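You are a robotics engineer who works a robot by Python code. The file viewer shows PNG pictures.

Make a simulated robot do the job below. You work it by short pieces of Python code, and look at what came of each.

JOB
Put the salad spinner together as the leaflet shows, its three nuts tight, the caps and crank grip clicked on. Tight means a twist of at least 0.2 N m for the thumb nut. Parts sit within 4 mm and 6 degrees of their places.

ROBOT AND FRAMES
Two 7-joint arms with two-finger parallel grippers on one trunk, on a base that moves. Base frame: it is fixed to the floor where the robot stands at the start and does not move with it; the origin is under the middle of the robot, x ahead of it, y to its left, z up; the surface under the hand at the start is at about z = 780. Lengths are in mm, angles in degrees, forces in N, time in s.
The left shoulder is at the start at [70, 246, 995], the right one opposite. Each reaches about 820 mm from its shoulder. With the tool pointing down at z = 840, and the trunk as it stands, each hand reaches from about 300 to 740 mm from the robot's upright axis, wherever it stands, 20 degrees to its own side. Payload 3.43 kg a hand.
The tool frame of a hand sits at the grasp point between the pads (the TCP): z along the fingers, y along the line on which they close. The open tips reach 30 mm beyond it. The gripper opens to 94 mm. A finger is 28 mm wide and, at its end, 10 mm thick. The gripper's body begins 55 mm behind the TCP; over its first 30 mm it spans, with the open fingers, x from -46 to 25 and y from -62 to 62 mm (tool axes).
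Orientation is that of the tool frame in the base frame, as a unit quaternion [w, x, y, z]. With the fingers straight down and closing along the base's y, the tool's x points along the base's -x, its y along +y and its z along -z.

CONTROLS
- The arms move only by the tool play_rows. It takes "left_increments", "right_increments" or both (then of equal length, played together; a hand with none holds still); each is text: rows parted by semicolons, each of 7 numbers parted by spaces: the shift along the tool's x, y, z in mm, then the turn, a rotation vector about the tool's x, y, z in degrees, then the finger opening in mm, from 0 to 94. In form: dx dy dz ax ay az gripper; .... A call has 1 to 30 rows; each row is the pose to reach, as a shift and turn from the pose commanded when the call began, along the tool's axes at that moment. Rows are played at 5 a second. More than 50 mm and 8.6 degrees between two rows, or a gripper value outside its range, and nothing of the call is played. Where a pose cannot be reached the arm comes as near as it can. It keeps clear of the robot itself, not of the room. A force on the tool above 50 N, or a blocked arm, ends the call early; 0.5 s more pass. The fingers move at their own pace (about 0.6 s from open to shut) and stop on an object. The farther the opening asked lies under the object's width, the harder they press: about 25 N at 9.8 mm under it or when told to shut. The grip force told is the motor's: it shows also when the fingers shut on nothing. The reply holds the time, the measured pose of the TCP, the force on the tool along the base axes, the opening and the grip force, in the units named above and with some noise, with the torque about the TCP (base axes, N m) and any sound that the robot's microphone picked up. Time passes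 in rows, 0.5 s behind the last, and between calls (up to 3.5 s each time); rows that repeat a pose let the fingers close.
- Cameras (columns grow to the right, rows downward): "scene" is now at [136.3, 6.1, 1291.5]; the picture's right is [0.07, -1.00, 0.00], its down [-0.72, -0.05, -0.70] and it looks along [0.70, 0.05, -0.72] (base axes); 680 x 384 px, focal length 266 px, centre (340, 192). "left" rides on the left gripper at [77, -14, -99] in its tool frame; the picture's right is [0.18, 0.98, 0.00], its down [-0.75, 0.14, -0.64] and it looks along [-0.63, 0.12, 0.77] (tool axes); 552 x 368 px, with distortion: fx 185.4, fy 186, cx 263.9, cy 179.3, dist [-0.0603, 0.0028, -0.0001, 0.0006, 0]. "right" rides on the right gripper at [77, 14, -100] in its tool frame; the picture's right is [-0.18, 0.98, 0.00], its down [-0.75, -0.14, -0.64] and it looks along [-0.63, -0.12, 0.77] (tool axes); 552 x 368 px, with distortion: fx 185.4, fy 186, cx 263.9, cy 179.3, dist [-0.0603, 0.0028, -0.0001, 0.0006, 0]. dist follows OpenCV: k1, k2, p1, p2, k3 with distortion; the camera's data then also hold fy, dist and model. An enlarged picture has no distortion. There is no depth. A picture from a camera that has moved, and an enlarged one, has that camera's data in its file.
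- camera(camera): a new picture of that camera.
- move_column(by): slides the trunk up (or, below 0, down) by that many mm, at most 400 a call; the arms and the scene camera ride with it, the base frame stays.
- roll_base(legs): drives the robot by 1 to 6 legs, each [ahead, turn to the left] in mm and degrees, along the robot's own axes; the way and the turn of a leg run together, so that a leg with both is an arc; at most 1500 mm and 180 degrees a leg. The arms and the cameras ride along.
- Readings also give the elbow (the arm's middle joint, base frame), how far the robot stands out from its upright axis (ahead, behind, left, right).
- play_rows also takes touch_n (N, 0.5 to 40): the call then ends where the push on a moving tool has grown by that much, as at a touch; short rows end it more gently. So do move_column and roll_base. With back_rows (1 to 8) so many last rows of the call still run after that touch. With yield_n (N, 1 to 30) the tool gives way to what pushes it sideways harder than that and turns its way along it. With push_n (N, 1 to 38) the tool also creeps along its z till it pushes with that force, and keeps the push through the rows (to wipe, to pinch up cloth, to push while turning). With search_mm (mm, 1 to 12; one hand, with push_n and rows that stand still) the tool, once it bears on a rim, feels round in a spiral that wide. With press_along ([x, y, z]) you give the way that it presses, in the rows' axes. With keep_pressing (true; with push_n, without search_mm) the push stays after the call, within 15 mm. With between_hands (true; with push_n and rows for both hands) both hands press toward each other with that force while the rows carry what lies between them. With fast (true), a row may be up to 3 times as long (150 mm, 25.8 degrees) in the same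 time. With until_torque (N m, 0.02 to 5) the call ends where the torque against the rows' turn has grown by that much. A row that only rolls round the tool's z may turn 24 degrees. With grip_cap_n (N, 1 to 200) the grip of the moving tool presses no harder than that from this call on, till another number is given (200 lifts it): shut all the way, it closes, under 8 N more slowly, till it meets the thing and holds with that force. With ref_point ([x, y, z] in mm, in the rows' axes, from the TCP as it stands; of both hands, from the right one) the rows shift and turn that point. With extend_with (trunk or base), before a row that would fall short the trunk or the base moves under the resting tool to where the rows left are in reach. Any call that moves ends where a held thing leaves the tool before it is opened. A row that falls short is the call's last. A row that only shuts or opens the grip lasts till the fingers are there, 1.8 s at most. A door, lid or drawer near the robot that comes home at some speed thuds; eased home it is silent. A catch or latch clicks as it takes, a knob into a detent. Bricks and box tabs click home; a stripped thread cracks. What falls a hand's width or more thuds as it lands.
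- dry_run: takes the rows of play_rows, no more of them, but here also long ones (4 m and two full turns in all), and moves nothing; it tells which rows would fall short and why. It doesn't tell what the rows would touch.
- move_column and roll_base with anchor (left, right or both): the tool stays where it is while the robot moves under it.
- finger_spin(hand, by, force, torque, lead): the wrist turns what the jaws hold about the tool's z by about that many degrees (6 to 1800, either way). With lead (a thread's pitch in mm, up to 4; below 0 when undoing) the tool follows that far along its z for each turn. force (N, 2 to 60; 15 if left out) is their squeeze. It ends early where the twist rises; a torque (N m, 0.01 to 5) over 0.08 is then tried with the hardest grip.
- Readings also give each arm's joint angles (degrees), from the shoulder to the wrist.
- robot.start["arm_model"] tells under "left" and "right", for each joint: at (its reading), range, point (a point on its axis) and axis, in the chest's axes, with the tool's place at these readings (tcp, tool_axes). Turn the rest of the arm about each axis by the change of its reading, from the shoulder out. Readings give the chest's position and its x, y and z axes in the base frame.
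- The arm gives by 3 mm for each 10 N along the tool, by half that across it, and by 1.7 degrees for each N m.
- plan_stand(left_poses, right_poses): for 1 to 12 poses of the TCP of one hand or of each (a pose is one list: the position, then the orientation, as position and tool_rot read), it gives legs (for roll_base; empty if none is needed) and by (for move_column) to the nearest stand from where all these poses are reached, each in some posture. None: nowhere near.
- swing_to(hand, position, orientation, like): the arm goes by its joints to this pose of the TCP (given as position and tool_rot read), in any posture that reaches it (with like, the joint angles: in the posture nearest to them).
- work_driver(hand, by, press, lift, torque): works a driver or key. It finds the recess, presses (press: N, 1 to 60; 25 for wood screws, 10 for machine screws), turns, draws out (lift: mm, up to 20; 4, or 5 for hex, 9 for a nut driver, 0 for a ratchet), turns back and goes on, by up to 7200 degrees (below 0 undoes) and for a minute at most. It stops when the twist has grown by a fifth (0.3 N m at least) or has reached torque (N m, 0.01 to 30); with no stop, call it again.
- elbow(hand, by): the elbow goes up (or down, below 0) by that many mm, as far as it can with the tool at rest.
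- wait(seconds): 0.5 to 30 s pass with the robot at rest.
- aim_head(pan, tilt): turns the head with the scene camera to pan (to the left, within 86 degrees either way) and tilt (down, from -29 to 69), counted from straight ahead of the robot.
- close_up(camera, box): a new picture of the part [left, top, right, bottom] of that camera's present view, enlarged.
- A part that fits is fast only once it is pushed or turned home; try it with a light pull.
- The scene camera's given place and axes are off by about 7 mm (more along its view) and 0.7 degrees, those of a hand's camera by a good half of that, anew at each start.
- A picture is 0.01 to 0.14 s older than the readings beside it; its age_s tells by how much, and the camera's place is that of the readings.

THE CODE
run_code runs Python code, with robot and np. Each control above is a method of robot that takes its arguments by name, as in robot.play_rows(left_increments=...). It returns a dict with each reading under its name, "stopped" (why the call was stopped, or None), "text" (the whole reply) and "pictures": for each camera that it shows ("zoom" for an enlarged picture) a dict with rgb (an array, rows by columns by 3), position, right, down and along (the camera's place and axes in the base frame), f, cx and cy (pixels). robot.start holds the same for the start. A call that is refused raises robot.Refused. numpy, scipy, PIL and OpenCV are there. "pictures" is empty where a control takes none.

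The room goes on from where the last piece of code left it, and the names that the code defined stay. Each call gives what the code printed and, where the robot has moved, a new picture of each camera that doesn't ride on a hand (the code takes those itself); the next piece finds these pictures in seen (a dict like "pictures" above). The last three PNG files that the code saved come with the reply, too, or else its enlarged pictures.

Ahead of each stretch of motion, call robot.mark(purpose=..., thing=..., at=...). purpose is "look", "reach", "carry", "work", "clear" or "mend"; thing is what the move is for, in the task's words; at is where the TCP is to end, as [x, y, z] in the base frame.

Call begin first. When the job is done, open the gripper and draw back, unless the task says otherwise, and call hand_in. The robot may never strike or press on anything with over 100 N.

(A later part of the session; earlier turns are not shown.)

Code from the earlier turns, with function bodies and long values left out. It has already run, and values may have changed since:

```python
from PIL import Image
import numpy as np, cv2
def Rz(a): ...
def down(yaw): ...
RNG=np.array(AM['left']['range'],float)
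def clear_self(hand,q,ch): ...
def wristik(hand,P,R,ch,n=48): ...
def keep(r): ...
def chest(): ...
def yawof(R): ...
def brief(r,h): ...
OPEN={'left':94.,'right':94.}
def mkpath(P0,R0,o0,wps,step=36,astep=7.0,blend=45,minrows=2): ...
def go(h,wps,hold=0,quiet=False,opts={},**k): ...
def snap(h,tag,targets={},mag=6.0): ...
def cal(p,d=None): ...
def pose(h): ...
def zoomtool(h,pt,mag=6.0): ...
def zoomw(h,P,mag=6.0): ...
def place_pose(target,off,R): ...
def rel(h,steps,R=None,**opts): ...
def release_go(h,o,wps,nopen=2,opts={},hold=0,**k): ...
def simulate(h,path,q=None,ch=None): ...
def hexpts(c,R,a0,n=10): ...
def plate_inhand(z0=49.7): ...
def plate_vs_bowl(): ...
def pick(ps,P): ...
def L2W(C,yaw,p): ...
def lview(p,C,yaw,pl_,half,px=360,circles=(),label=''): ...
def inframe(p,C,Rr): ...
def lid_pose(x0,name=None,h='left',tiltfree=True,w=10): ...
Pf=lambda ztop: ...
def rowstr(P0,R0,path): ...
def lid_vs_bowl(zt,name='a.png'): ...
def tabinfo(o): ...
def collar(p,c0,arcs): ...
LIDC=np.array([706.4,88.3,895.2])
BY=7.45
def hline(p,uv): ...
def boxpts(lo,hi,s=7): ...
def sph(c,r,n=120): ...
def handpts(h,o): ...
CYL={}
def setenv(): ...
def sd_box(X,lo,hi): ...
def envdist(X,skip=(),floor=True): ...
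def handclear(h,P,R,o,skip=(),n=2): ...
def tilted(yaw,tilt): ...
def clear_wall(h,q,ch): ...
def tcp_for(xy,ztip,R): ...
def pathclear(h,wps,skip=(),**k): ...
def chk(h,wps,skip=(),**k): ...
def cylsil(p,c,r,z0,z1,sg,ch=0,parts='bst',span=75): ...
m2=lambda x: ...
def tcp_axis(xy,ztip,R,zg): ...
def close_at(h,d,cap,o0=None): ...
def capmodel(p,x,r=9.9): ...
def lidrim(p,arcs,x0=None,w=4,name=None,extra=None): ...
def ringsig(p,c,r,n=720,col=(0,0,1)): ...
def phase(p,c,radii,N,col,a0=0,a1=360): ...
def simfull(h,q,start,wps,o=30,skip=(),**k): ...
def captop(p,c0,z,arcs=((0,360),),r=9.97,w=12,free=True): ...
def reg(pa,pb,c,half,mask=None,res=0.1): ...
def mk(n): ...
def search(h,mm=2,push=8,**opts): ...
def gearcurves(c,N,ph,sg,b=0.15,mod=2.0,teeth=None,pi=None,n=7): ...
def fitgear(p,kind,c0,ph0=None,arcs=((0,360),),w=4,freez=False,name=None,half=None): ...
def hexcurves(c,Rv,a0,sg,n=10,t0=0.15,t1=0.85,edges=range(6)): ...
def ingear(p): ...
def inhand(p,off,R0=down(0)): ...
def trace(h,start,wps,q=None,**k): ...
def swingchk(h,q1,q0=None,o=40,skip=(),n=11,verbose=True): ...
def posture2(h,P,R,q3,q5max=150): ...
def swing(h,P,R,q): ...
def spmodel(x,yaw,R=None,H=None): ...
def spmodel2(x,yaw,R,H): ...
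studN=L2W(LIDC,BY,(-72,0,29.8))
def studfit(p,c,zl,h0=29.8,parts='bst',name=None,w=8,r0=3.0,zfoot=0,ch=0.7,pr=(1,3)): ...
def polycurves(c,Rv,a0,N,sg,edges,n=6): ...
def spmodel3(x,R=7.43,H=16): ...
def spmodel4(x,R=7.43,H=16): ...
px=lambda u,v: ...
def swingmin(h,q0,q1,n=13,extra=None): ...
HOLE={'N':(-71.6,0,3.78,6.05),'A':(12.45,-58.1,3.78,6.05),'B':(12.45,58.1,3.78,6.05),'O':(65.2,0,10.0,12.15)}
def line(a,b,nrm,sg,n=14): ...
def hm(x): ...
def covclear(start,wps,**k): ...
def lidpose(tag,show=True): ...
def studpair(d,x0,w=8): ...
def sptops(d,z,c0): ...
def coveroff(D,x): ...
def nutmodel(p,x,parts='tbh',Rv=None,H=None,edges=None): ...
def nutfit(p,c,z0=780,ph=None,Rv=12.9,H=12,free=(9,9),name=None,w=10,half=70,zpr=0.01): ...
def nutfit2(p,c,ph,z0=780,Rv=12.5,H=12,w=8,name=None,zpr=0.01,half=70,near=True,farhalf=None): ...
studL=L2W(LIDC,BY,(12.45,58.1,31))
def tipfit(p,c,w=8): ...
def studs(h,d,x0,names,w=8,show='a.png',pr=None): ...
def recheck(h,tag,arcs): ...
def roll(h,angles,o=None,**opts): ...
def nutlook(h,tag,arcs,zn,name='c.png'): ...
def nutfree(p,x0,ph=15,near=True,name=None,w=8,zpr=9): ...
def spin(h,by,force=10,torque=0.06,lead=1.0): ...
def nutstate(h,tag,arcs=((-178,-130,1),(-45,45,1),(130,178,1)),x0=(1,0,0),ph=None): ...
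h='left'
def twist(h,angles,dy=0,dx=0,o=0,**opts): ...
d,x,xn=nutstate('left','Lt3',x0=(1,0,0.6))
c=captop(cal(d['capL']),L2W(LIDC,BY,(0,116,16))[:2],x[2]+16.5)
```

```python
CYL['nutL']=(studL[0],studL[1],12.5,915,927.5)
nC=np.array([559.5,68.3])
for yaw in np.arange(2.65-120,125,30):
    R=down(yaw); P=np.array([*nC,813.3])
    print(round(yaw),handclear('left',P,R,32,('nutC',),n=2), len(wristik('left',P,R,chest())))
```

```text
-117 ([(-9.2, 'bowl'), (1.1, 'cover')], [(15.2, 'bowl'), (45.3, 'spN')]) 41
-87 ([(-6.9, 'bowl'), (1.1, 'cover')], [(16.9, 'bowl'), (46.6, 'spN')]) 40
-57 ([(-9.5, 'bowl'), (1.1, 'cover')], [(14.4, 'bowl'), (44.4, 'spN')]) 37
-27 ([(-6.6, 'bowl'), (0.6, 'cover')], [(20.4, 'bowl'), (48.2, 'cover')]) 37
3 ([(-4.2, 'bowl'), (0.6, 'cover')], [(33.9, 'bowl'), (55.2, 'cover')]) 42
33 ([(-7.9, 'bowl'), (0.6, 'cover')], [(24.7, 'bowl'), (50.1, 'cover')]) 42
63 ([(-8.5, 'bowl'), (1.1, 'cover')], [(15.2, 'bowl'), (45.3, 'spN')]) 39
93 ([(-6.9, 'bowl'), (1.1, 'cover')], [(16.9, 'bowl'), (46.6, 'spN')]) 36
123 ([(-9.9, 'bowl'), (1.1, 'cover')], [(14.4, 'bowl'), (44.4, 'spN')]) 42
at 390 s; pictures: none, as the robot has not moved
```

```python
h='left'
for yaw,tl in [(2.65,6),(2.65,8),(-27.35,8),(-27.35,11),(32.65,9)]:
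    R=tilted(yaw,tl); P=tcp_axis(nC,783.9,R,787)
    print(yaw,tl,P.round(1),handclear(h,P,R,32,('nutC',),n=2))
    for q in wristik(h,P,R,chest(),n=24):
        if q[5]<=0: print('     ',q.round(),'own',clear_self(h,q,chest()),'wall',clear_wall(h,q,chest()))
print(RNG)
```

```text
2.65 6 [556.7  68.2 813.7] ([(6.2, 'bowl'), (11.7, 'cover')], [(42.2, 'bowl'), (59.6, 'cover')])
      [ 114.  -11.   20.  122. -127.  -24.  149.] own 144 wall 188
      [ 104.   11.   30.  122. -113.  -43.  127.] own 153 wall 134
      [  94.   24.   40.  122. -110.  -58.  119.] own 154 wall 72
      [  84.   33.   50.  122. -110.  -68.  114.] own 154 wall 36
      [  74.   39.   60.  122. -110.  -77.  110.] own 153 wall 15
      [  64.   42.   70.  122. -111.  -83.  107.] own 152 wall 3
      [  54.   44.   80.  122. -112.  -89.  105.] own 151 wall -3
      [  44.   45.   90.  122. -113.  -95.  102.] own 150 wall -3
      [  34.   44.  100.  122. -114. -100.   99.] own 148 wall 0
      [  24.   42.  110.  122. -116. -105.   95.] own 146 wall 9
      [  14.   39.  120.  122. -119. -110.   91.] own 144 wall 23
2.65 8 [555.8  68.1 813.6] ([(9.6, 'bowl'), (15.5, 'cover')], [(45.0, 'bowl'), (61.6, 'cover')])
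      [ 114.  -12.   20.  123. -132.  -27.  155.] own 139 wall 188
      [ 103.   11.   30.  123. -117.  -46.  131.] own 148 wall 133
      [  93.   25.   40.  123. -114.  -59.  122.] own 150 wall 70
      [  83.   34.   50.  123. -113.  -70.  116.] own 150 wall 34
      [  73.   39.   60.  123. -113.  -77.  112.] own 149 wall 13
      [  63.   43.   70.  123. -114.  -84.  109.] own 148 wall 1
      [  53.   45.   80.  123. -115.  -89.  106.] own 147 wall -4
      [  43.   45.   90.  123. -116.  -94.  102.] own 146 wall -5
      [  33.   45.  100.  123. -118.  -99.   99.] own 144 wall -2
      [  23.   43.  110.  123. -120. -103.   95.] own 143 wall 7
      [  13.   39.  120.  123. -122. -108.   91.] own 140 wall 21
-27.35 8 [556.2  70.  813.6] ([(3.3, 'bowl'), (8.9, 'cover')], [(30.4, 'bowl'), (51.9, 'cover')])
      [ 112.   -5.   20.  124. -136.  -25.  123.] own 147 wall 188
      [ 103.   16.   30.  124. -120.  -42.   97.] own 152 wall 108
      [  93.   29.   40.  124. -115.  -54.   87.] own 153 wall 52
      [  83.   37.   50.  124. -114.  -64.   81.] own 153 wall 19
      [  73.   42.   60.  124. -114.  -71.   77.] own 153 wall 1
      [  63.   46.   70.  124. -114.  -77.   74.] own 152 wall -9
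      [  53.   47.   80.  124. -115.  -83.   71.] own 151 wall -14
      [  44.   48.   90.  124. -115.  -87.   68.] own 150 wall -15
      [  34.   47.  100.  124. -116.  -92.   65.] own 148 wall -12
      [  24.   46.  110.  124. -118.  -97.   62.] own 147 wall -4
      [  14.   42.  120.  124. -120. -102.   58.] own 145 wall 9
-27.35 11 [555.   70.7 813.3] ([(7.3, 'bowl'), (13.9, 'cover')], [(32.7, 'bowl'), (54.3, 'cover')])
      [ 111.   -2.   20.  125. -143.  -30.  129.] own 142 wall 188
      [ 101.   18.   30.  125. -127.  -44.  102.] own 147 wall 96
      [  92.   31.   40.  125. -122.  -55.   90.] own 148 wall 42
      [  82.   39.   50.  125. -120.  -63.   83.] own 149 wall 11
      [  72.   44.   60.  125. -119.  -70.   78.] own 148 wall -6
      [  62.   47.   70.  125. -119.  -75.   74.] own 148 wall -16
      [  52.   49.   80.  125. -120.  -80.   71.] own 147 wall -20
      [  42.   50.   90.  125. -120.  -84.   67.] own 146 wall -21
      [  32.   49.  100.  125. -121.  -88.   64.] own 145 wall -18
      [  22.   47.  110.  125. -122.  -92.   60.] own 143 wall -11
      [  12.   44.  120.  125. -124.  -97.   56.] own 141 wall 2
32.65 9 [556.   66.  813.5] ([(5.4, 'bowl'), (11.6, 'cover')], [(36.5, 'bowl'), (55.9, 'cover')])
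      [ 104.    5.   30.  122. -110.  -48.  162.] own 147 wall 162
      [  94.   20.   40.  122. -109.  -64.  155.] own 150 wall 93
      [  83.   29.   50.  122. -109.  -75.  150.] own 150 wall 52
      [  73.   35.   60.  122. -110.  -84.  146.] own 149 wall 29
      [  63.   39.   70.  122. -111.  -91.  143.] own 148 wall 15
      [  53.   41.   80.  122. -112.  -97.  140.] own 147 wall 9
      [  42.   42.   90.  122. -114. -102.  137.] own 146 wall 8
      [  32.   41.  100.  122. -116. -107.  134.] own 144 wall 12
      [  22.   39.  110.  122. -119. -112.  130.] own 142 wall 21
      [  12.   35.  120.  122. -123. -116.  124.] own 139 wall 38
[[ -66.  170.]
 [ -23.  147.]
 [-147.  147.]
 [   2.  144.]
 [-164.  164.]
 [-164.  164.]
 [-172.  172.]]
at 390 s; pictures: none, as the robot has not moved
```

```python
Rg=tilted(2.65,7); PgC=tcp_axis(nC,784.0,Rg,787); print(PgC)
P0,R0=pose('left')
wps=[(P0+[0,0,28],down(-98),32),((640,105,1000),down(-55),34),((545,66,975),tilted(-8,5),36),((543,66,865),Rg,36)]
qe=trace('left',(P0,R0),wps)
```

```text
[556.22  68.15 813.78]
    [712. 147. 963.] [132.   5.  19. 104. -20. -40. -66.] 207 (199, 'body') 116 0.0
    [701. 141. 977.] [136.   4.  18. 107. -18. -40. -62.] 195 (194, 'body') 127 0.0
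    [694. 136. 981.] [138.   2.  18. 109. -15. -39. -57.] 188 (190, 'body') 133 0.0
    [685. 131. 985.] [140.   1.  17. 111. -12. -37. -52.] 179 (185, 'body') 142 0.0
    [674. 125. 988.] [142.  -1.  17. 114.  -9. -36. -47.] 170 (178, 'body') 153 0.0
    [663. 119. 992.] [144.  -3.  17. 116.  -6. -34. -42.] 160 (171, 'body') 165 0.0
    [651. 112. 993.] [147.  -5.  18. 119.  -3. -33. -37.] 151 (165, 'body') 178 0.0
    [639. 106. 994.] [148.  -7.  18. 121.  -0. -31. -33.] 142 (160, 'body') 188 0.0
    [627. 100. 994.] [150.  -8.  19. 124.   3. -28. -29.] 132 (156, 'body') 188 0.0
    [613.  94. 992.] [152. -10.  20. 127.   6. -25. -25.] 122 (154, 'body') 188 0.0
    [600.  89. 989.] [154. -12.  21. 130.   9. -22. -21.] 113 (153, 'body') 188 0.0
    [587.  83. 986.] [155. -13.  22. 133.  12. -19. -17.] 103 (152, 'body') 188 0.0
    [574.  78. 982.] [156. -14.  24. 136.  15. -16. -13.] 94 (151, 'body') 188 0.0
    [564.  74. 975.] [156. -16.  25. 138.  18. -12.  -9.] 87 (150, 'body') 188 0.0
    [556.  70. 967.] [156. -17.  26. 139.  21.  -9.  -6.] 82 (148, 'body') 188 0.0
    [545.  66. 937.] [149. -20.  27. 139.  22.   0.  -5.] 88 (142, 'body') 188 0.0
    [544.  66. 903.] [140. -21.  24. 136.  21.   8.  -6.] 100 (133, 'body') 188 0.0
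    [543.  66. 877.] [132. -20.  23. 133.  30.  14. -17.] 108 (127, 'body') 188 0.0
    [543.  66. 865.] [129. -20.  22. 132.  29.  16. -17.] 112 (124, 'body') 188 0.0
at 390 s; pictures: none, as the robot has not moved
```

```python
h='left'
for z in (960,920,880,814):
    P=np.array([543 if z>820 else 556.2,66,z]); print(z)
    for q in wristik(h,P,Rg,chest(),n=48):
        if 19<q[2]<46: print('     ',q.round(),'own',clear_self(h,q,chest()),'wall',clear_wall(h,q,chest()))
```

```text
960
      [149.  -7.  30. 141. -80. -14. 106.] own 81 wall 188
      [149.  -7.  30. 141.  93.  14. -81.] own 81 wall 188
      [136.  13.  35. 141. -86. -39. 113.] own 81 wall 127
      [136.  13.  35. 141.  75.  39. -87.] own 81 wall 127
      [128.  24.  40. 141. -86. -52. 114.] own 81 wall 77
      [128.  24.  40. 141.  66.  52. -94.] own 81 wall 77
      [121.  31.  45. 141. -86. -62. 115.] own 81 wall 46
      [121.  31.  45. 141.  60.  62. -99.] own 81 wall 46
920
      [ 133.    2.   30.  138. -100.  -29.  125.] own 93 wall 180
      [133.   2.  30. 138.  65.  29. -70.] own 93 wall 180
      [124.  16.  35. 138. -97. -46. 121.] own 93 wall 112
      [124.  16.  35. 138.  59.  46. -83.] own 93 wall 112
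      [117.  25.  40. 138. -96. -57. 119.] own 93 wall 71
      [117.  25.  40. 138.  54.  57. -91.] own 93 wall 71
      [110.  31.  45. 138. -95. -65. 118.] own 93 wall 43
      [110.  31.  45. 138.  49.  65. -97.] own 93 wall 43
880
      [ 129.  -10.   25.  134. -121.  -22.  146.] own 106 wall 188
      [129. -10.  25. 134.  48.  22. -45.] own 106 wall 188
      [ 120.    7.   30.  134. -108.  -39.  130.] own 106 wall 154
      [120.   7.  30. 134.  52.  39. -70.] own 106 wall 154
      [ 113.   18.   35.  134. -105.  -50.  125.] own 106 wall 102
      [113.  18.  35. 134.  48.  50. -82.] own 106 wall 102
      [ 107.   25.   40.  134. -104.  -60.  122.] own 106 wall 67
      [107.  25.  40. 134.  44.  60. -90.] own 106 wall 67
      [ 100.   31.   45.  134. -103.  -67.  120.] own 106 wall 43
      [100.  31.  45. 134.  41.  67. -97.] own 106 wall 43
814
      [ 114.  -12.   20.  123. -130.  -25.  153.] own 141 wall 188
      [114. -12.  20. 123.  38.  25. -39.] own 141 wall 188
      [ 109.    0.   25.  123. -119.  -35.  137.] own 147 wall 185
      [109.   0.  25. 123.  43.  35. -60.] own 147 wall 185
      [ 104.   10.   30.  123. -115.  -44.  129.] own 150 wall 137
      [104.  10.  30. 123.  42.  44. -73.] own 150 wall 137
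      [  99.   18.   35.  123. -113.  -52.  124.] own 151 wall 101
      [ 99.  18.  35. 123.  40.  52. -83.] own 151 wall 101
      [  94.   24.   40.  123. -112.  -59.  121.] own 151 wall 74
      [ 94.  24.  40. 123.  37.  59. -91.] own 151 wall 74
      [  89.   29.   45.  123. -111.  -64.  118.] own 152 wall 53
      [ 89.  29.  45. 123.  34.  64. -97.] own 151 wall 53
at 390 s; pictures: none, as the robot has not moved
```

```python
h='left'
def postures(h,P,R,q3,br):
    o=[q for q in wristik(h,P,R,chest(),n=480) if q[5]*br>0]
    return min(o,key=lambda q:abs(q[2]-q3))
P0,R0=pose(h)
q_up=simulate(h,mkpath(P0,R0,32,[(P0+[-4,-2,42],down(-92),32)]))['q']; print(q_up)
for br in (1,-1):
    q1=postures(h,np.array([540,66,945.]),Rg,31.5,br); print('branch',br,q1.round())
    swingchk(h,q1,q_up,o=36)
    qe=trace(h,(np.array([540,66,945.]),Rg),[((545,67,865),Rg,36),(PgC,Rg,36)],q=q1)
    print(' back up')
    qe=trace(h,(PgC,Rg),[((548,67,850),Rg,0),((550,67,965),Rg,0),((633,79,990),Rg,0)],q=qe)
```

```text
[137.   5.  18. 106. -16. -43. -60.]
branch 1 [138.   4.  32. 141.  74.  28. -76.]
   [705. 149. 988.] leaf 203 own 197 wall 120 [-1.  0.] -92 (106.2, 'orPin') (30.1, 'nutL')
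   [692. 109. 982.] leaf 175 own 190 wall 137 [ 0. -8.] -85 (101.5, 'orPin') (20.5, 'ch2')
   [681.  75. 979.] leaf 150 own 183 wall 153 [  2. -15.] -76 (93.0, 'ch2') (14.0, 'ch1')
   [672.  49. 977.] leaf 129 own 176 wall 164 [  5. -19.] -66 (85.5, 'ch2') (11.6, 'ch0')
   [663.  31. 976.] leaf 115 own 168 wall 166 [  8. -22.] -55 (78.9, 'ch2') (19.7, 'ch0')
   [654.  21. 973.] leaf 106 own 161 wall 167 [ 11. -22.] -44 (74.7, 'ch2') (20.7, 'cover')
   [642.  18. 968.] leaf 103 own 153 wall 169 [ 13. -20.] -33 (74.8, 'studN') (15.4, 'cover')
   [625.  23. 962.] leaf 105 own 146 wall 170 [ 14. -17.] -23 (73.7, 'studN') (9.1, 'cover')
   [603.  33. 955.] leaf 113 own 129 wall 172 [ 13. -12.] -14 (79.8, 'studN') (4.6, 'cover')
   [575.  48. 949.] leaf 126 own 108 wall 173 [11. -6.] -5 (87.8, 'cover') (10.8, 'cover')
   [540.  66. 945.] leaf 145 own 87 wall 174 [7. 0.] 3 (99.4, 'cover') (49.6, 'cover')
    [541.  66. 931.] [136.   2.  31. 139.  68.  28. -72.] 89 (141, 'body') 179 0.0
    [542.  66. 906.] [130.   1.  29. 137.  60.  29. -65.] 96 (134, 'body') 186 0.0
    [545.  67. 876.] [123.  -0.  27. 133.  51.  31. -61.] 109 (126, 'body') 188 0.0
    [549.  67. 846.] [116.  -1.  26. 128.  46.  33. -59.] 128 (119, 'body') 188 0.0
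    [554.  68. 824.] [112.  -1.  24. 125.  44.  33. -58.] 141 (115, 'body') 188 0.0
    [556.  68. 814.] [110.  -1.  24. 123.  43.  33. -58.] 147 (113, 'body') 188 0.0
 back up
    [553.  68. 829.] [113.  -1.  25. 126.  44.  33. -58.] 139 (116, 'body') 188 0.0
    [549.  67. 859.] [119.  -1.  26. 130.  49.  32. -60.] 121 (121, 'body') 188 0.0
    [549.  67. 895.] [128.  -0.  28. 135.  58.  29. -64.] 105 (128, 'body') 188 0.0
    [550.  67. 931.] [137.  -1.  29. 138.  72.  24. -73.] 98 (136, 'body') 188 0.0
    [565.  69. 962.] [144.   1.  30. 138.  93.  23. -92.] 95 (138, 'body') 187 0.0
    [596.  74. 979.] [ 143.    7.   30.  133.  101.   30. -109.] 113 (128, 'body') 158 0.0
    [621.  77. 986.] [ 141.   10.   31.  128.  104.   34. -117.] 134 (121, 'body') 144 0.0
    [633.  79. 990.] [ 140.   11.   31.  126.  105.   36. -120.] 144 (118, 'body') 138 0.0
branch -1 [138.   4.  32. 141. -92. -28. 118.]
   [705. 149. 988.] leaf 203 own 197 wall 120 [-1.  0.] -92 (106.2, 'orPin') (30.1, 'nutL')
   [689. 145. 980.] leaf 194 own 190 wall 135 [-1.  3.] -82 (100.7, 'orPin') (21.3, 'nutL')
   [674. 141. 973.] leaf 182 own 183 wall 151 [-0.  5.] -72 (93.4, 'ch2') (14.5, 'nutL')
   [659. 135. 967.] leaf 172 own 176 wall 164 [1. 6.] -62 (87.1, 'ch2') (12.4, 'nutL')
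   [645. 128. 961.] leaf 163 own 168 wall 166 [2. 7.] -52 (83.5, 'ch2') (11.6, 'cover')
   [630. 120. 957.] leaf 155 own 161 wall 167 [3. 8.] -43 (80.4, 'studN') (6.7, 'cover')
   [614. 110. 953.] leaf 148 own 153 wall 169 [5. 7.] -34 (79.3, 'studN') (3.1, 'cover')
   [598. 100. 950.] leaf 143 own 139 wall 170 [6. 6.] -25 (80.7, 'studN') (2.5, 'cover')
   [580.  89. 947.] leaf 141 own 122 wall 172 [7. 5.] -16 (85.0, 'studN') (7.6, 'cover')
   [561.  77. 946.] leaf 141 own 105 wall 173 [7. 3.] -7 (91.4, 'cover') (25.9, 'cover')
   [540.  66. 945.] leaf 145 own 87 wall 174 [7. 0.] 3 (99.3, 'cover') (49.5, 'cover')
    [541.  66. 931.] [135.   2.  31. 139. -97. -29. 123.] 89 (141, 'body') 179 0.0
    [542.  66. 906.] [ 129.    1.   29.  137. -105.  -30.  129.] 96 (134, 'body') 182 0.0
    [545.  67. 876.] [ 122.    1.   28.  133. -112.  -33.  134.] 109 (126, 'body') 182 0.0
    [549.  67. 846.] [ 115.    1.   26.  128. -116.  -34.  137.] 128 (119, 'body') 181 0.0
    [554.  68. 824.] [ 111.    0.   25.  125. -118.  -35.  137.] 142 (115, 'body') 183 0.0
    [556.  68. 814.] [ 109.    0.   25.  123. -119.  -35.  137.] 147 (113, 'body') 183 0.0
 back up
    [553.  68. 829.] [ 112.    1.   26.  126. -118.  -35.  137.] 139 (116, 'body') 182 0.0
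    [549.  67. 859.] [ 118.    1.   27.  130. -114.  -34.  135.] 121 (121, 'body') 182 0.0
    [549.  67. 895.] [ 127.    1.   28.  135. -107.  -30.  130.] 105 (128, 'body') 185 0.0
    [550.  67. 931.] [137.  -0.  29. 138. -95. -25. 120.] 98 (136, 'body') 188 0.0
    [565.  69. 962.] [144.   2.  30. 138. -75. -24. 100.] 95 (138, 'body') 184 0.0
    [596.  74. 979.] [142.   8.  31. 133. -65. -31.  88.] 113 (128, 'body') 152 0.0
    [621.  77. 986.] [140.  11.  32. 128. -60. -36.  82.] 134 (121, 'body') 136 0.0
    [633.  79. 990.] [139.  12.  32. 126. -58. -38.  80.] 144 (118, 'body') 131 0.0
at 390 s; pictures: none, as the robot has not moved
```

```python
h='left'
robot.mark(purpose='clear',thing='thumb nut',at=[704,142,1008])
OPEN[h]=33
wps=[((711.8,146.2,970),down(-100),34),((704,142,1008),down(-92),36)]
print(chk(h,wps,skip=('nutL','studL','spL','cover')))
release_go(h,33,wps,nopen=2)
PA=np.array([546,67,966.])
q1=postures(h,PA,Rg,32.5,-1); print(q1.round()); swingchk(h,q1,o=36)
```

```text
(4, {'leaf': (198, 'body'), 'own': 190, 'wall': 116, 'err': 0.0, 'q': array([140.,   5.,  19., 107., -15., -45., -59.])}, 'every row is in reach') ('body', (71.4, 'orPin', 0), 'fingers', (26.8, 'orange', 0))
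True
t=392.4 left P=[ 705.2  142.2 1008.6] yaw=-91.8 tilt=[0. 0.] open=35.6 grip=0.0 F=[0.1, -0.7, 0.1] T=[-0.02, -0.02, 0.0] q=[140.1, 5.3, 19.1, 107.2, -14.6, -44.7, -58.8] chestz=1239.6 stopped=None
   >> left joints allow a turn about the tool's z of: [150.0, -100.0]
   >> stops so far: 1
   leaflet clearance (200, 'body')
[143.   6.  32. 141. -81. -29. 108.]
   [ 704.  142. 1008.] leaf 200 own 190 wall 122 [-0. -0.] -92 (125.5, 'orPin') (50.3, 'nutL')
   [ 689.  138. 1001.] leaf 190 own 183 wall 137 [0. 2.] -81 (119.7, 'orPin') (41.9, 'ch2')
   [675. 133. 994.] leaf 179 own 176 wall 152 [1. 4.] -71 (114.7, 'ch2') (36.1, 'nutL')
   [660. 128. 988.] leaf 169 own 169 wall 161 [1. 5.] -62 (108.8, 'ch2') (32.1, 'ch2')
   [646. 121. 983.] leaf 160 own 162 wall 161 [2. 6.] -52 (105.1, 'ch2') (27.3, 'studN')
   [631. 114. 978.] leaf 153 own 155 wall 161 [3. 6.] -43 (103.1, 'studN') (21.8, 'studN')
   [616. 105. 974.] leaf 148 own 148 wall 162 [4. 6.] -34 (101.6, 'studN') (21.5, 'studN')
   [601.  96. 971.] leaf 144 own 131 wall 162 [5. 5.] -25 (101.8, 'studN') (23.5, 'cover')
   [584.  87. 969.] leaf 143 own 112 wall 162 [6. 4.] -16 (104.2, 'studN') (26.1, 'cover')
   [566.  77. 967.] leaf 144 own 95 wall 162 [7. 2.] -6 (109.7, 'studN') (32.4, 'cover')
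   [546.  67. 966.] leaf 148 own 79 wall 163 [7. 0.] 3 (115.7, 'cover') (48.9, 'cover')
at 392 s; pictures: scene
```

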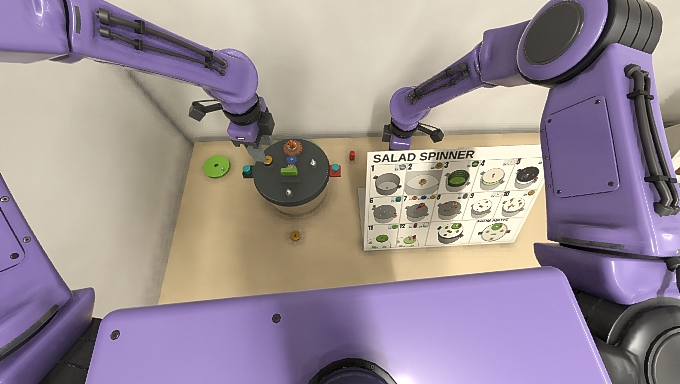

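```python
robot.mark(purpose='reach',thing='thumb nut',at=[float(v) for v in PgC])
try:
    swing(h,PA,Rg,q1)
    wps=[((547,67,850),Rg,36)]
    if chk(h,wps,skip=('nutC',)): 
        trace(h,pose(h),wps)
except robot.Refused as e: print('refused',e)
```

```text
t=395.7 left P=[546.8  67.4 965.3] yaw=2.9 tilt=[7.08 0.29] open=35.6 grip=0.0 F=[-0.3, 0.2, 0.0] T=[0.01, -0.01, 0.02] q=[144.5, 3.1, 31.8, 141.4, -80.8, -25.3, 107.3] chestz=1239.4 stopped=None
   >> stops so far: 1
   wall 177 leaf (149, 'body')
(5, {'leaf': (121, 'body'), 'own': 89, 'wall': 187, 'err': 0.0, 'q': array([ 118.,   -3.,   25.,  129., -118.,  -31.,  141.])}, 'every row is in reach') ('body', (19.3, 'cover', 4), 'fingers', (40.6, 'bowl', 1))
    [546.  67. 951.] [142.  -0.  31. 140. -88. -23. 114.] 89 (145, 'body') 187 0.0
    [546.  67. 922.] [ 137.   -4.   29.  138. -102.  -22.  127.] 94 (137, 'body') 187 0.0
    [546.  67. 888.] [ 127.   -4.   27.  134. -112.  -27.  136.] 105 (128, 'body') 187 0.0
    [547.  67. 862.] [ 121.   -3.   26.  131. -116.  -30.  139.] 117 (123, 'body') 187 0.0
    [547.  67. 850.] [ 118.   -3.   25.  129. -118.  -31.  140.] 123 (121, 'body') 187 0.0
at 396 s; pictures: scene
```

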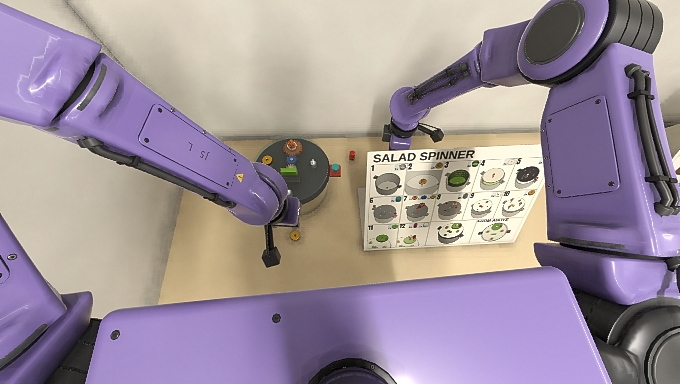

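```python
go(h,[((549,67.5,848),Rg,36)],step=32)
d=snap(h,'L35'); d['nut']=zoomw(h,(*nC,786),5)
xn=nutfit2(cal(d['nut']),nC,17.65,name='a.png',zpr=1.0)
Image.fromarray(d['base']['rgb']).resize((1104,736),Image.LANCZOS).save('b.png')
```

```text
t=397.3 left P=[549.   68.9 847.4] yaw=2.8 tilt=[6.86 0.28] open=35.6 grip=0.1 F=[-0.7, 0.2, -0.3] T=[-0.02, 0.0, 0.05] q=[116.6, -0.3, 25.7, 128.7, -116.7, -32.9, 137.6] chestz=1239.4 stopped=None
   >> left joints allow a turn about the tool's z of: [70.0, -50.0]
   >> stops so far: 1
   leaflet clearance (121, 'body')
  fit [560.59  68.03 779.94  17.49] sd [0.2  0.05 0.29 1.2 ] rms px 0.33 ok 65/70
at 397 s; pictures: scene, a.png, b.png
```

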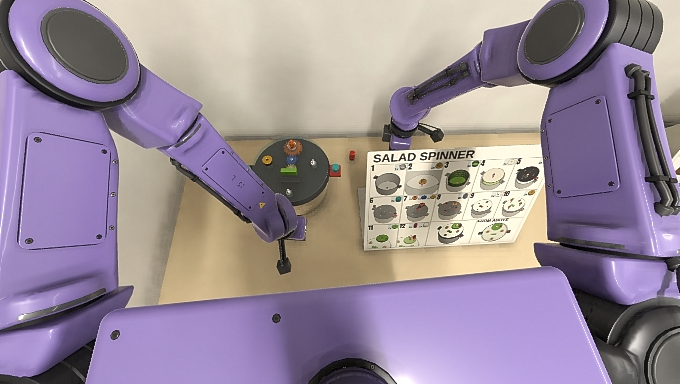

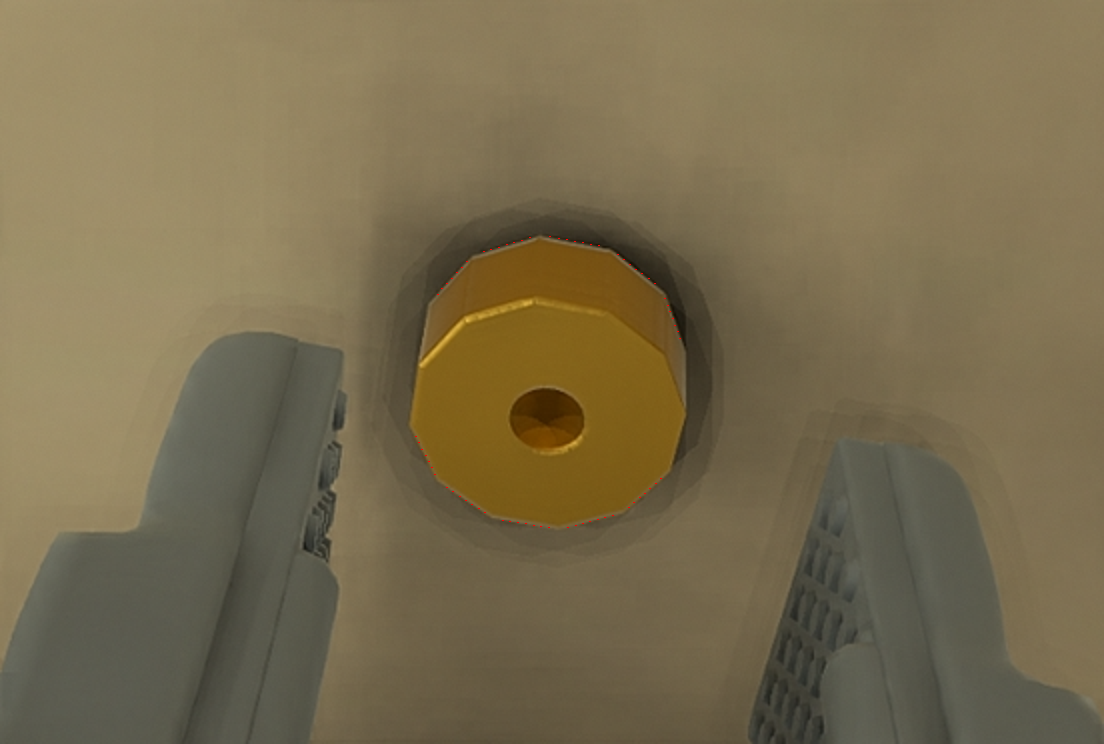

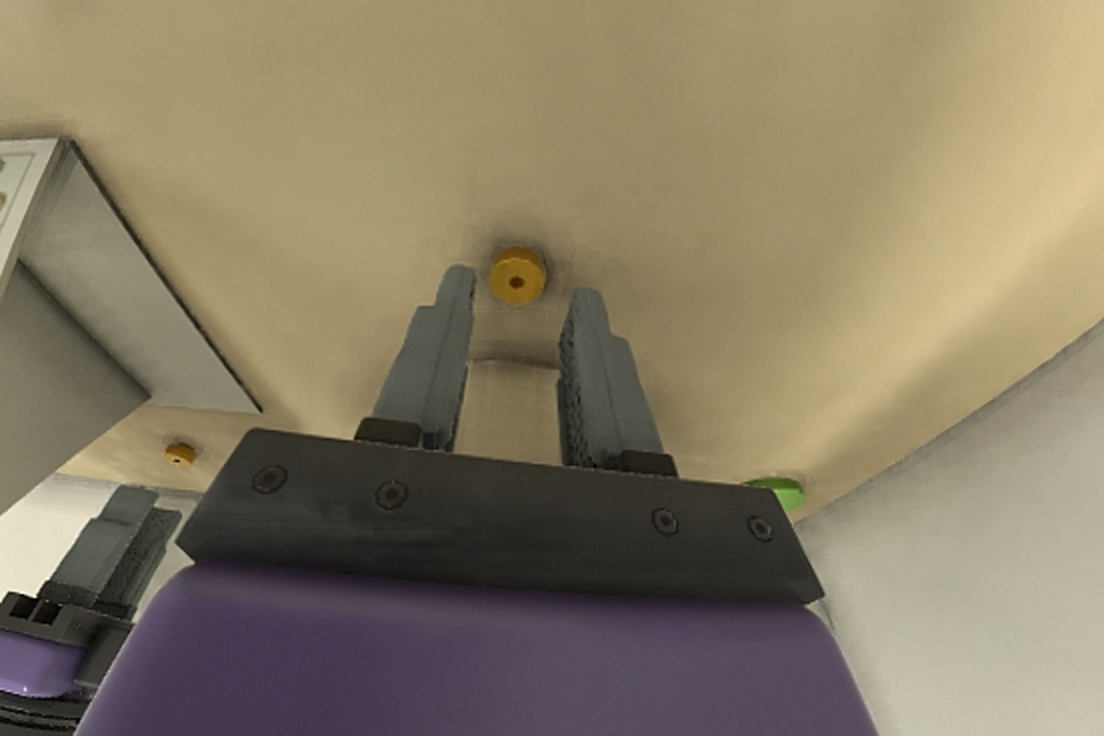

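```python
Rg=tilted(2.5,7); PgC=tcp_axis((559.7,68.0),784.0,Rg,787)
r=go(h,[(PgC+[-2,0,14],Rg,34),(PgC,Rg,32)],step=12,opts=dict(touch_n=4))
d=snap(h,'L36'); d['nut']=zoomw(h,(*nC,786),5)
xn=nutfit2(cal(d['nut']),nC,17.5,name='a.png',zpr=1.0,half=50)
P,R=pose(h); print('nut in tool',R.T@(np.array(xn[:3])-P))
```

```text
t=399.5 left P=[556.6  67.4 814.1] yaw=2.2 tilt=[6.86 0.25] open=32.5 grip=0.1 F=[-0.1, 0.0, 0.4] T=[0.01, -0.03, 0.0] q=[109.4, -0.7, 24.5, 122.8, -119.6, -33.9, 137.8] chestz=1239.4 stopped=None
   >> left joints allow a turn about the tool's z of: [70.0, -60.0]
   >> stops so far: 1
   leaflet clearance (113, 'body')
  fit [561.04  67.61 778.45  17.34] sd [0.18 0.08 0.22 1.27] rms px 0.17 ok 42/42
nut in tool [-0.69  0.51 34.31]
at 400 s; pictures: scene, a.png
```

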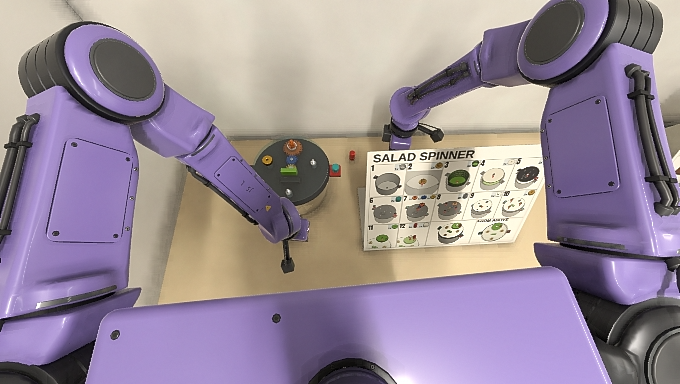

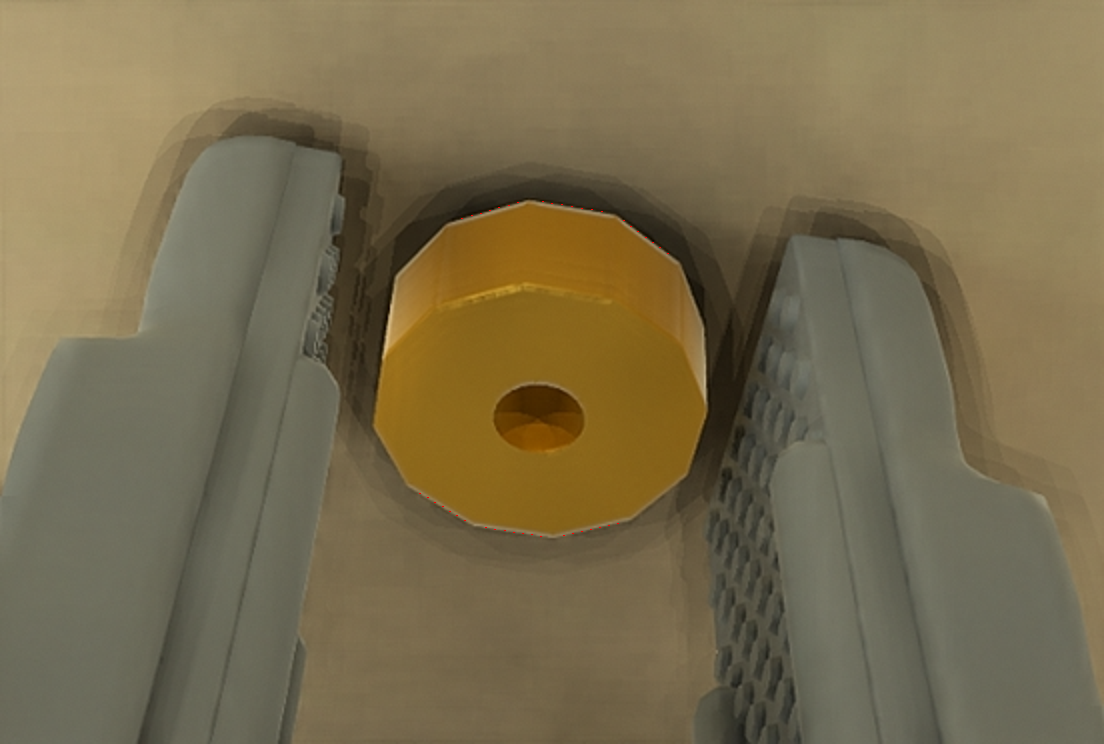

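```python
close_at(h,(0,0.3,0),12)
d=snap(h,'L37'); d['nut']=zoomw(h,(*nC,786),5)
xn=nutfit2(cal(d['nut']),xn[:2],17.5,z0=778.5,name='a.png',zpr=1.0,half=50)
P,R=pose(h); offC=R.T@(np.array(xn[:3])-P); RC0=R.copy(); print('nut in tool',offC)
tgt=studN+[0,0,32]
Pt=place_pose(tgt,offC,Rg); print(Pt)
wps=[((549,67.5,850),Rg,0),((552,68,968),Rg,0),((600,74,995),Rg,0),(Pt,Rg,0)]
print(chk(h,wps,skip=('nutC',),blend=35)); trace(h,pose(h),wps,blend=35)
```

```text
t=400.8 left P=[556.8  67.4 814. ] yaw=2.3 tilt=[6.86 0.37] open=23.9 grip=11.8 F=[-0.5, -0.2, 0.3] T=[0.02, 0.01, 0.03] q=[109.4, -0.7, 24.4, 122.7, -119.5, -33.8, 137.7] chestz=1239.4 stopped=None
   >> left_mean force: [-0.44, -0.17, 0.09]
   >> right_mean force: [-0.05, 0.05, -0.19]
   >> left joints allow a turn about the tool's z of: [70.0, -60.0]
   >> stops so far: 1
  fit [561.13  67.3  778.33  17.29] sd [0.18 0.08 0.22 1.26] rms px 0.17 ok 42/42
nut in tool [-0.61  0.21 34.22]
[630.25  78.54 990.89]
(9, {'leaf': (115, 'body'), 'own': 90, 'wall': 133, 'err': 0.0, 'q': array([140.,  12.,  32., 127., -57., -37.,  80.])}, 'every row is in reach') ('body', (8.2, 'bowl', 0), 'fingers', (34.4, 'cover', 5))
True
    [554.  67. 826.] [ 112.   -1.   25.  125. -118.  -34.  138.] 140 (115, 'body') 187 0.0
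    [550.  67. 853.] [ 118.   -0.   26.  129. -115.  -33.  137.] 124 (120, 'body') 187 0.0
    [550.  68. 885.] [ 125.   -1.   27.  133. -110.  -29.  132.] 109 (126, 'body') 187 0.0
    [551.  68. 917.] [ 134.   -2.   28.  137. -101.  -24.  125.] 101 (133, 'body') 187 0.0
    [553.  68. 949.] [143.  -3.  29. 139. -86. -19. 110.] 95 (140, 'body') 187 0.0
    [568.  70. 976.] [146.   4.  31. 138. -69. -26.  94.] 90 (140, 'body') 173 0.0
    [596.  74. 991.] [144.   9.  32. 134. -61. -33.  86.] 108 (131, 'body') 144 0.0
    [619.  77. 992.] [142.  11.  32. 129. -58. -36.  81.] 129 (122, 'body') 135 0.0
    [630.  79. 991.] [140.  11.  32. 127. -57. -37.  80.] 140 (119, 'body') 134 0.0
at 401 s; pictures: scene, a.png
```

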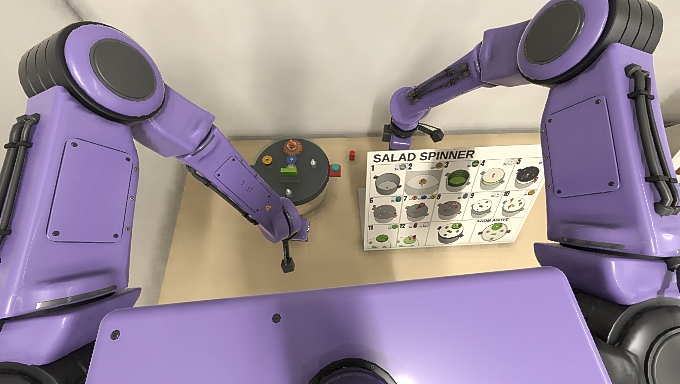

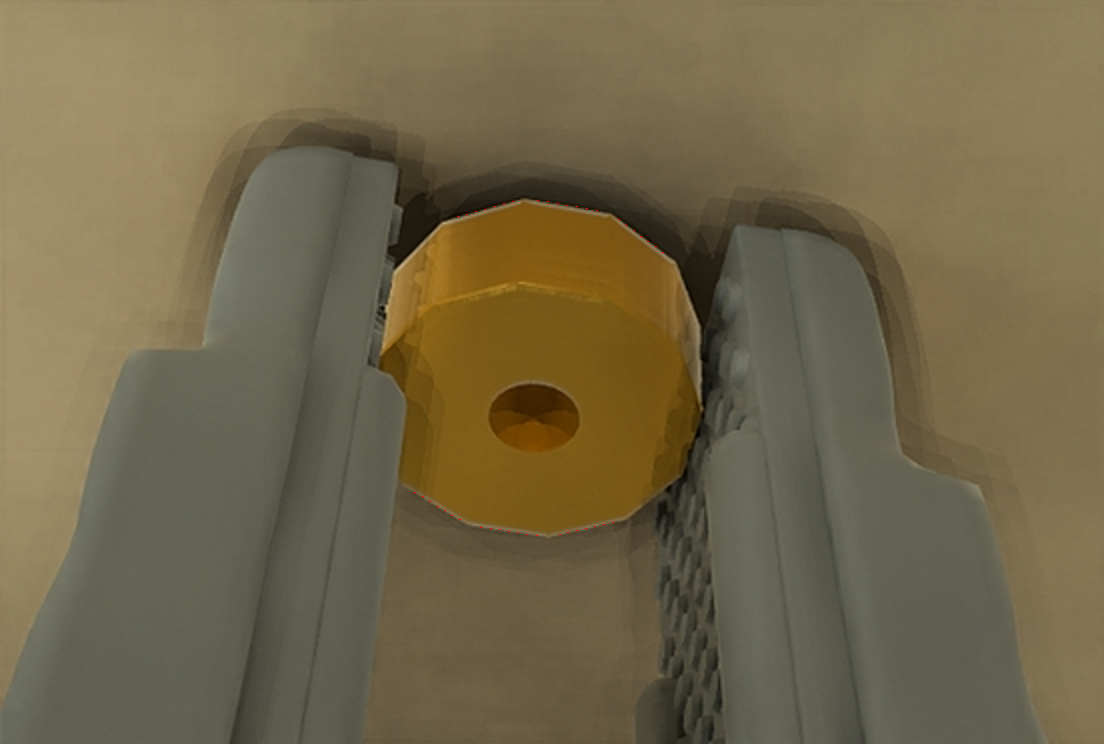

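```python
robot.mark(purpose='carry',thing='thumb nut',at=[float(v) for v in Pt-[0,0,38]])
Pt=place_pose(studN+[0,0,27],offC,Rg)
wps=[((549,67.5,850),Rg,0),((553,68,962),Rg,0),((600,74,988),Rg,0),(Pt,Rg,0)]
go(h,wps,blend=35,step=30)
d=snap(h,'L38'); d['nut']=zoomtool(h,(0,0,38),5)
Image.fromarray(d['base']['rgb']).resize((1104,736),Image.LANCZOS).save('b.png')
Image.fromarray(d['nut']['rgb']).resize((1104,736),Image.LANCZOS).save('c.png')
```

```text
t=403.4 left P=[629.2  77.4 986.1] yaw=2.7 tilt=[7.19 0.52] open=23.9 grip=12.1 F=[0.4, -0.7, -1.6] T=[0.0, -0.03, 0.02] q=[139.2, 11.5, 32.4, 126.9, -59.7, -37.5, 82.3] chestz=1238.7 stopped=None
   >> left joints allow a turn about the tool's z of: [270.0, -150.0]
   >> stops so far: 1
   leaflet clearance (117, 'body')
at 403 s; pictures: scene, b.png, c.png
```

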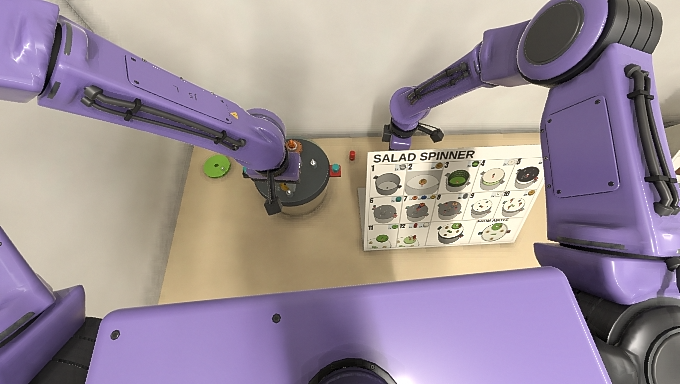

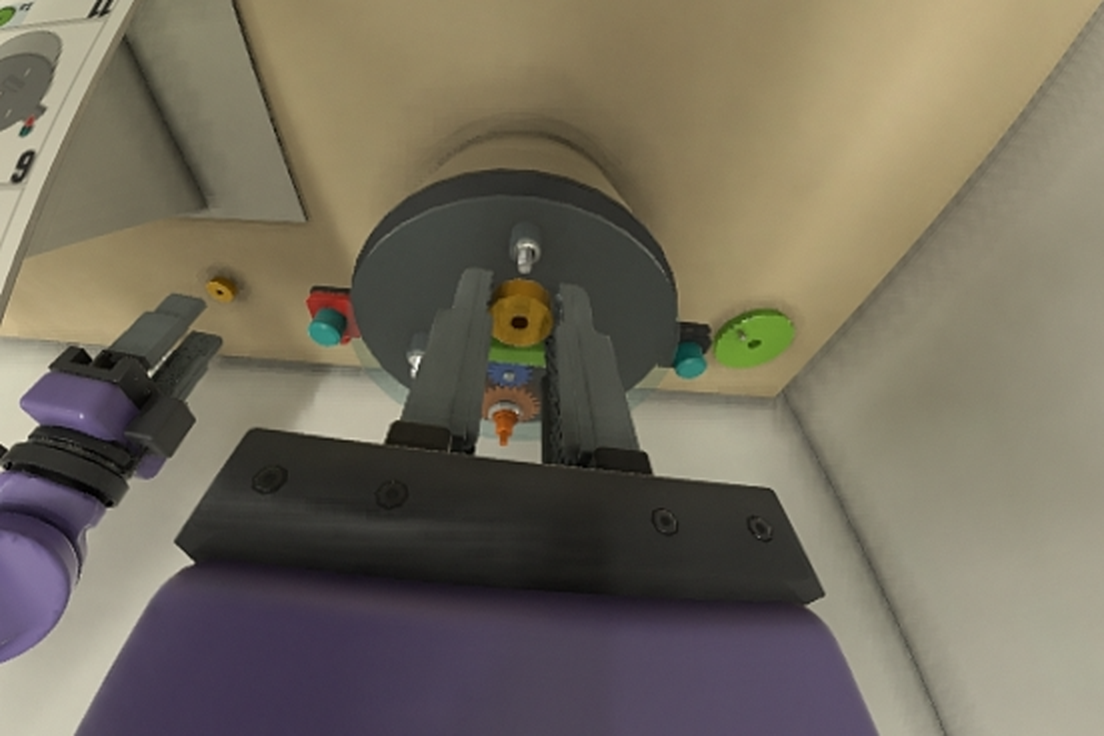

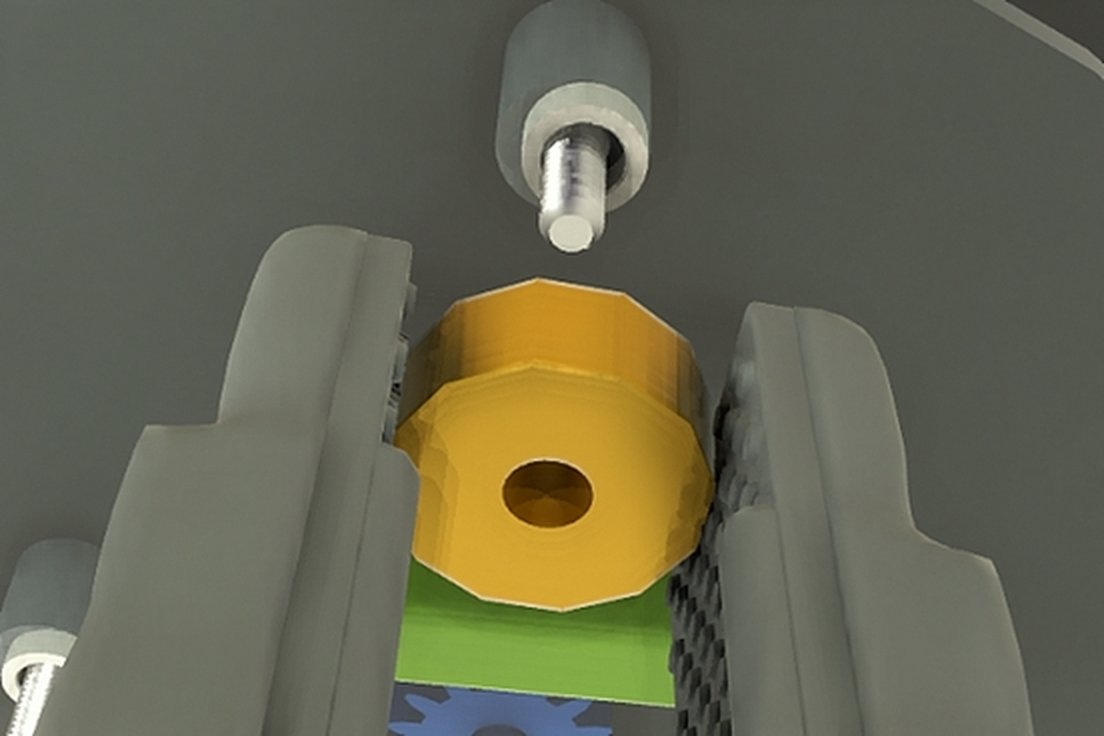

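```python
x=lidrim(cal(d['base']),[(-178,-100,1),(100,178,1)],name='b.png')
P,R=pose(h)
d['sN']=zoomw(h,studN,6)
for zt in (x[2]+31.0,x[2]+32.0):
    s=studs(h,d,[*LIDC[:2],zt,BY],'N',pr=[99,99,0.001,0.001]); print(zt,np.array(s[:3])+Rz(BY)@np.array([*HOLE['N'][:2],0]))
print('from rim',L2W(x,BY,(*HOLE['N'][:2],31.7)))
gi=inhand(d['nut'],offC,R0=tilted(0,7))
xi=nutfree(gi,(0,0,0),ph=15,name='c.png',w=6)
nb=P+R@(offC+tilted(0,7).T@xi[:3]); print('nut bottom',nb, 'tcp',P)
```

```text
  fit [705.32  87.53 891.68] sd [0.28 0.23 0.91] rms px 0.36 ok 74/78
  fit [707.2   89.23 922.68   7.45] sd [0.08 0.13 0.   0.  ] rms px 0.49 ok 19/24
922.6842267475558 [636.21  79.95 922.68]
  fit [706.52  89.11 923.68   7.45] sd [0.08 0.13 0.   0.  ] rms px 0.51 ok 19/24
923.6842267475558 [635.53  79.82 923.68]
from rim [634.33  78.25 923.38]
  fit [ 0.1   0.06 -0.12 14.94 12.5 ] sd [0.16 0.05 0.19 1.04 0.  ] rms px 0.36 ok 73/77
nut bottom [632.8   78.56 952.57] tcp [627.82  77.92 986.56]
at 403 s; pictures: b.png, a.png, c.png
```

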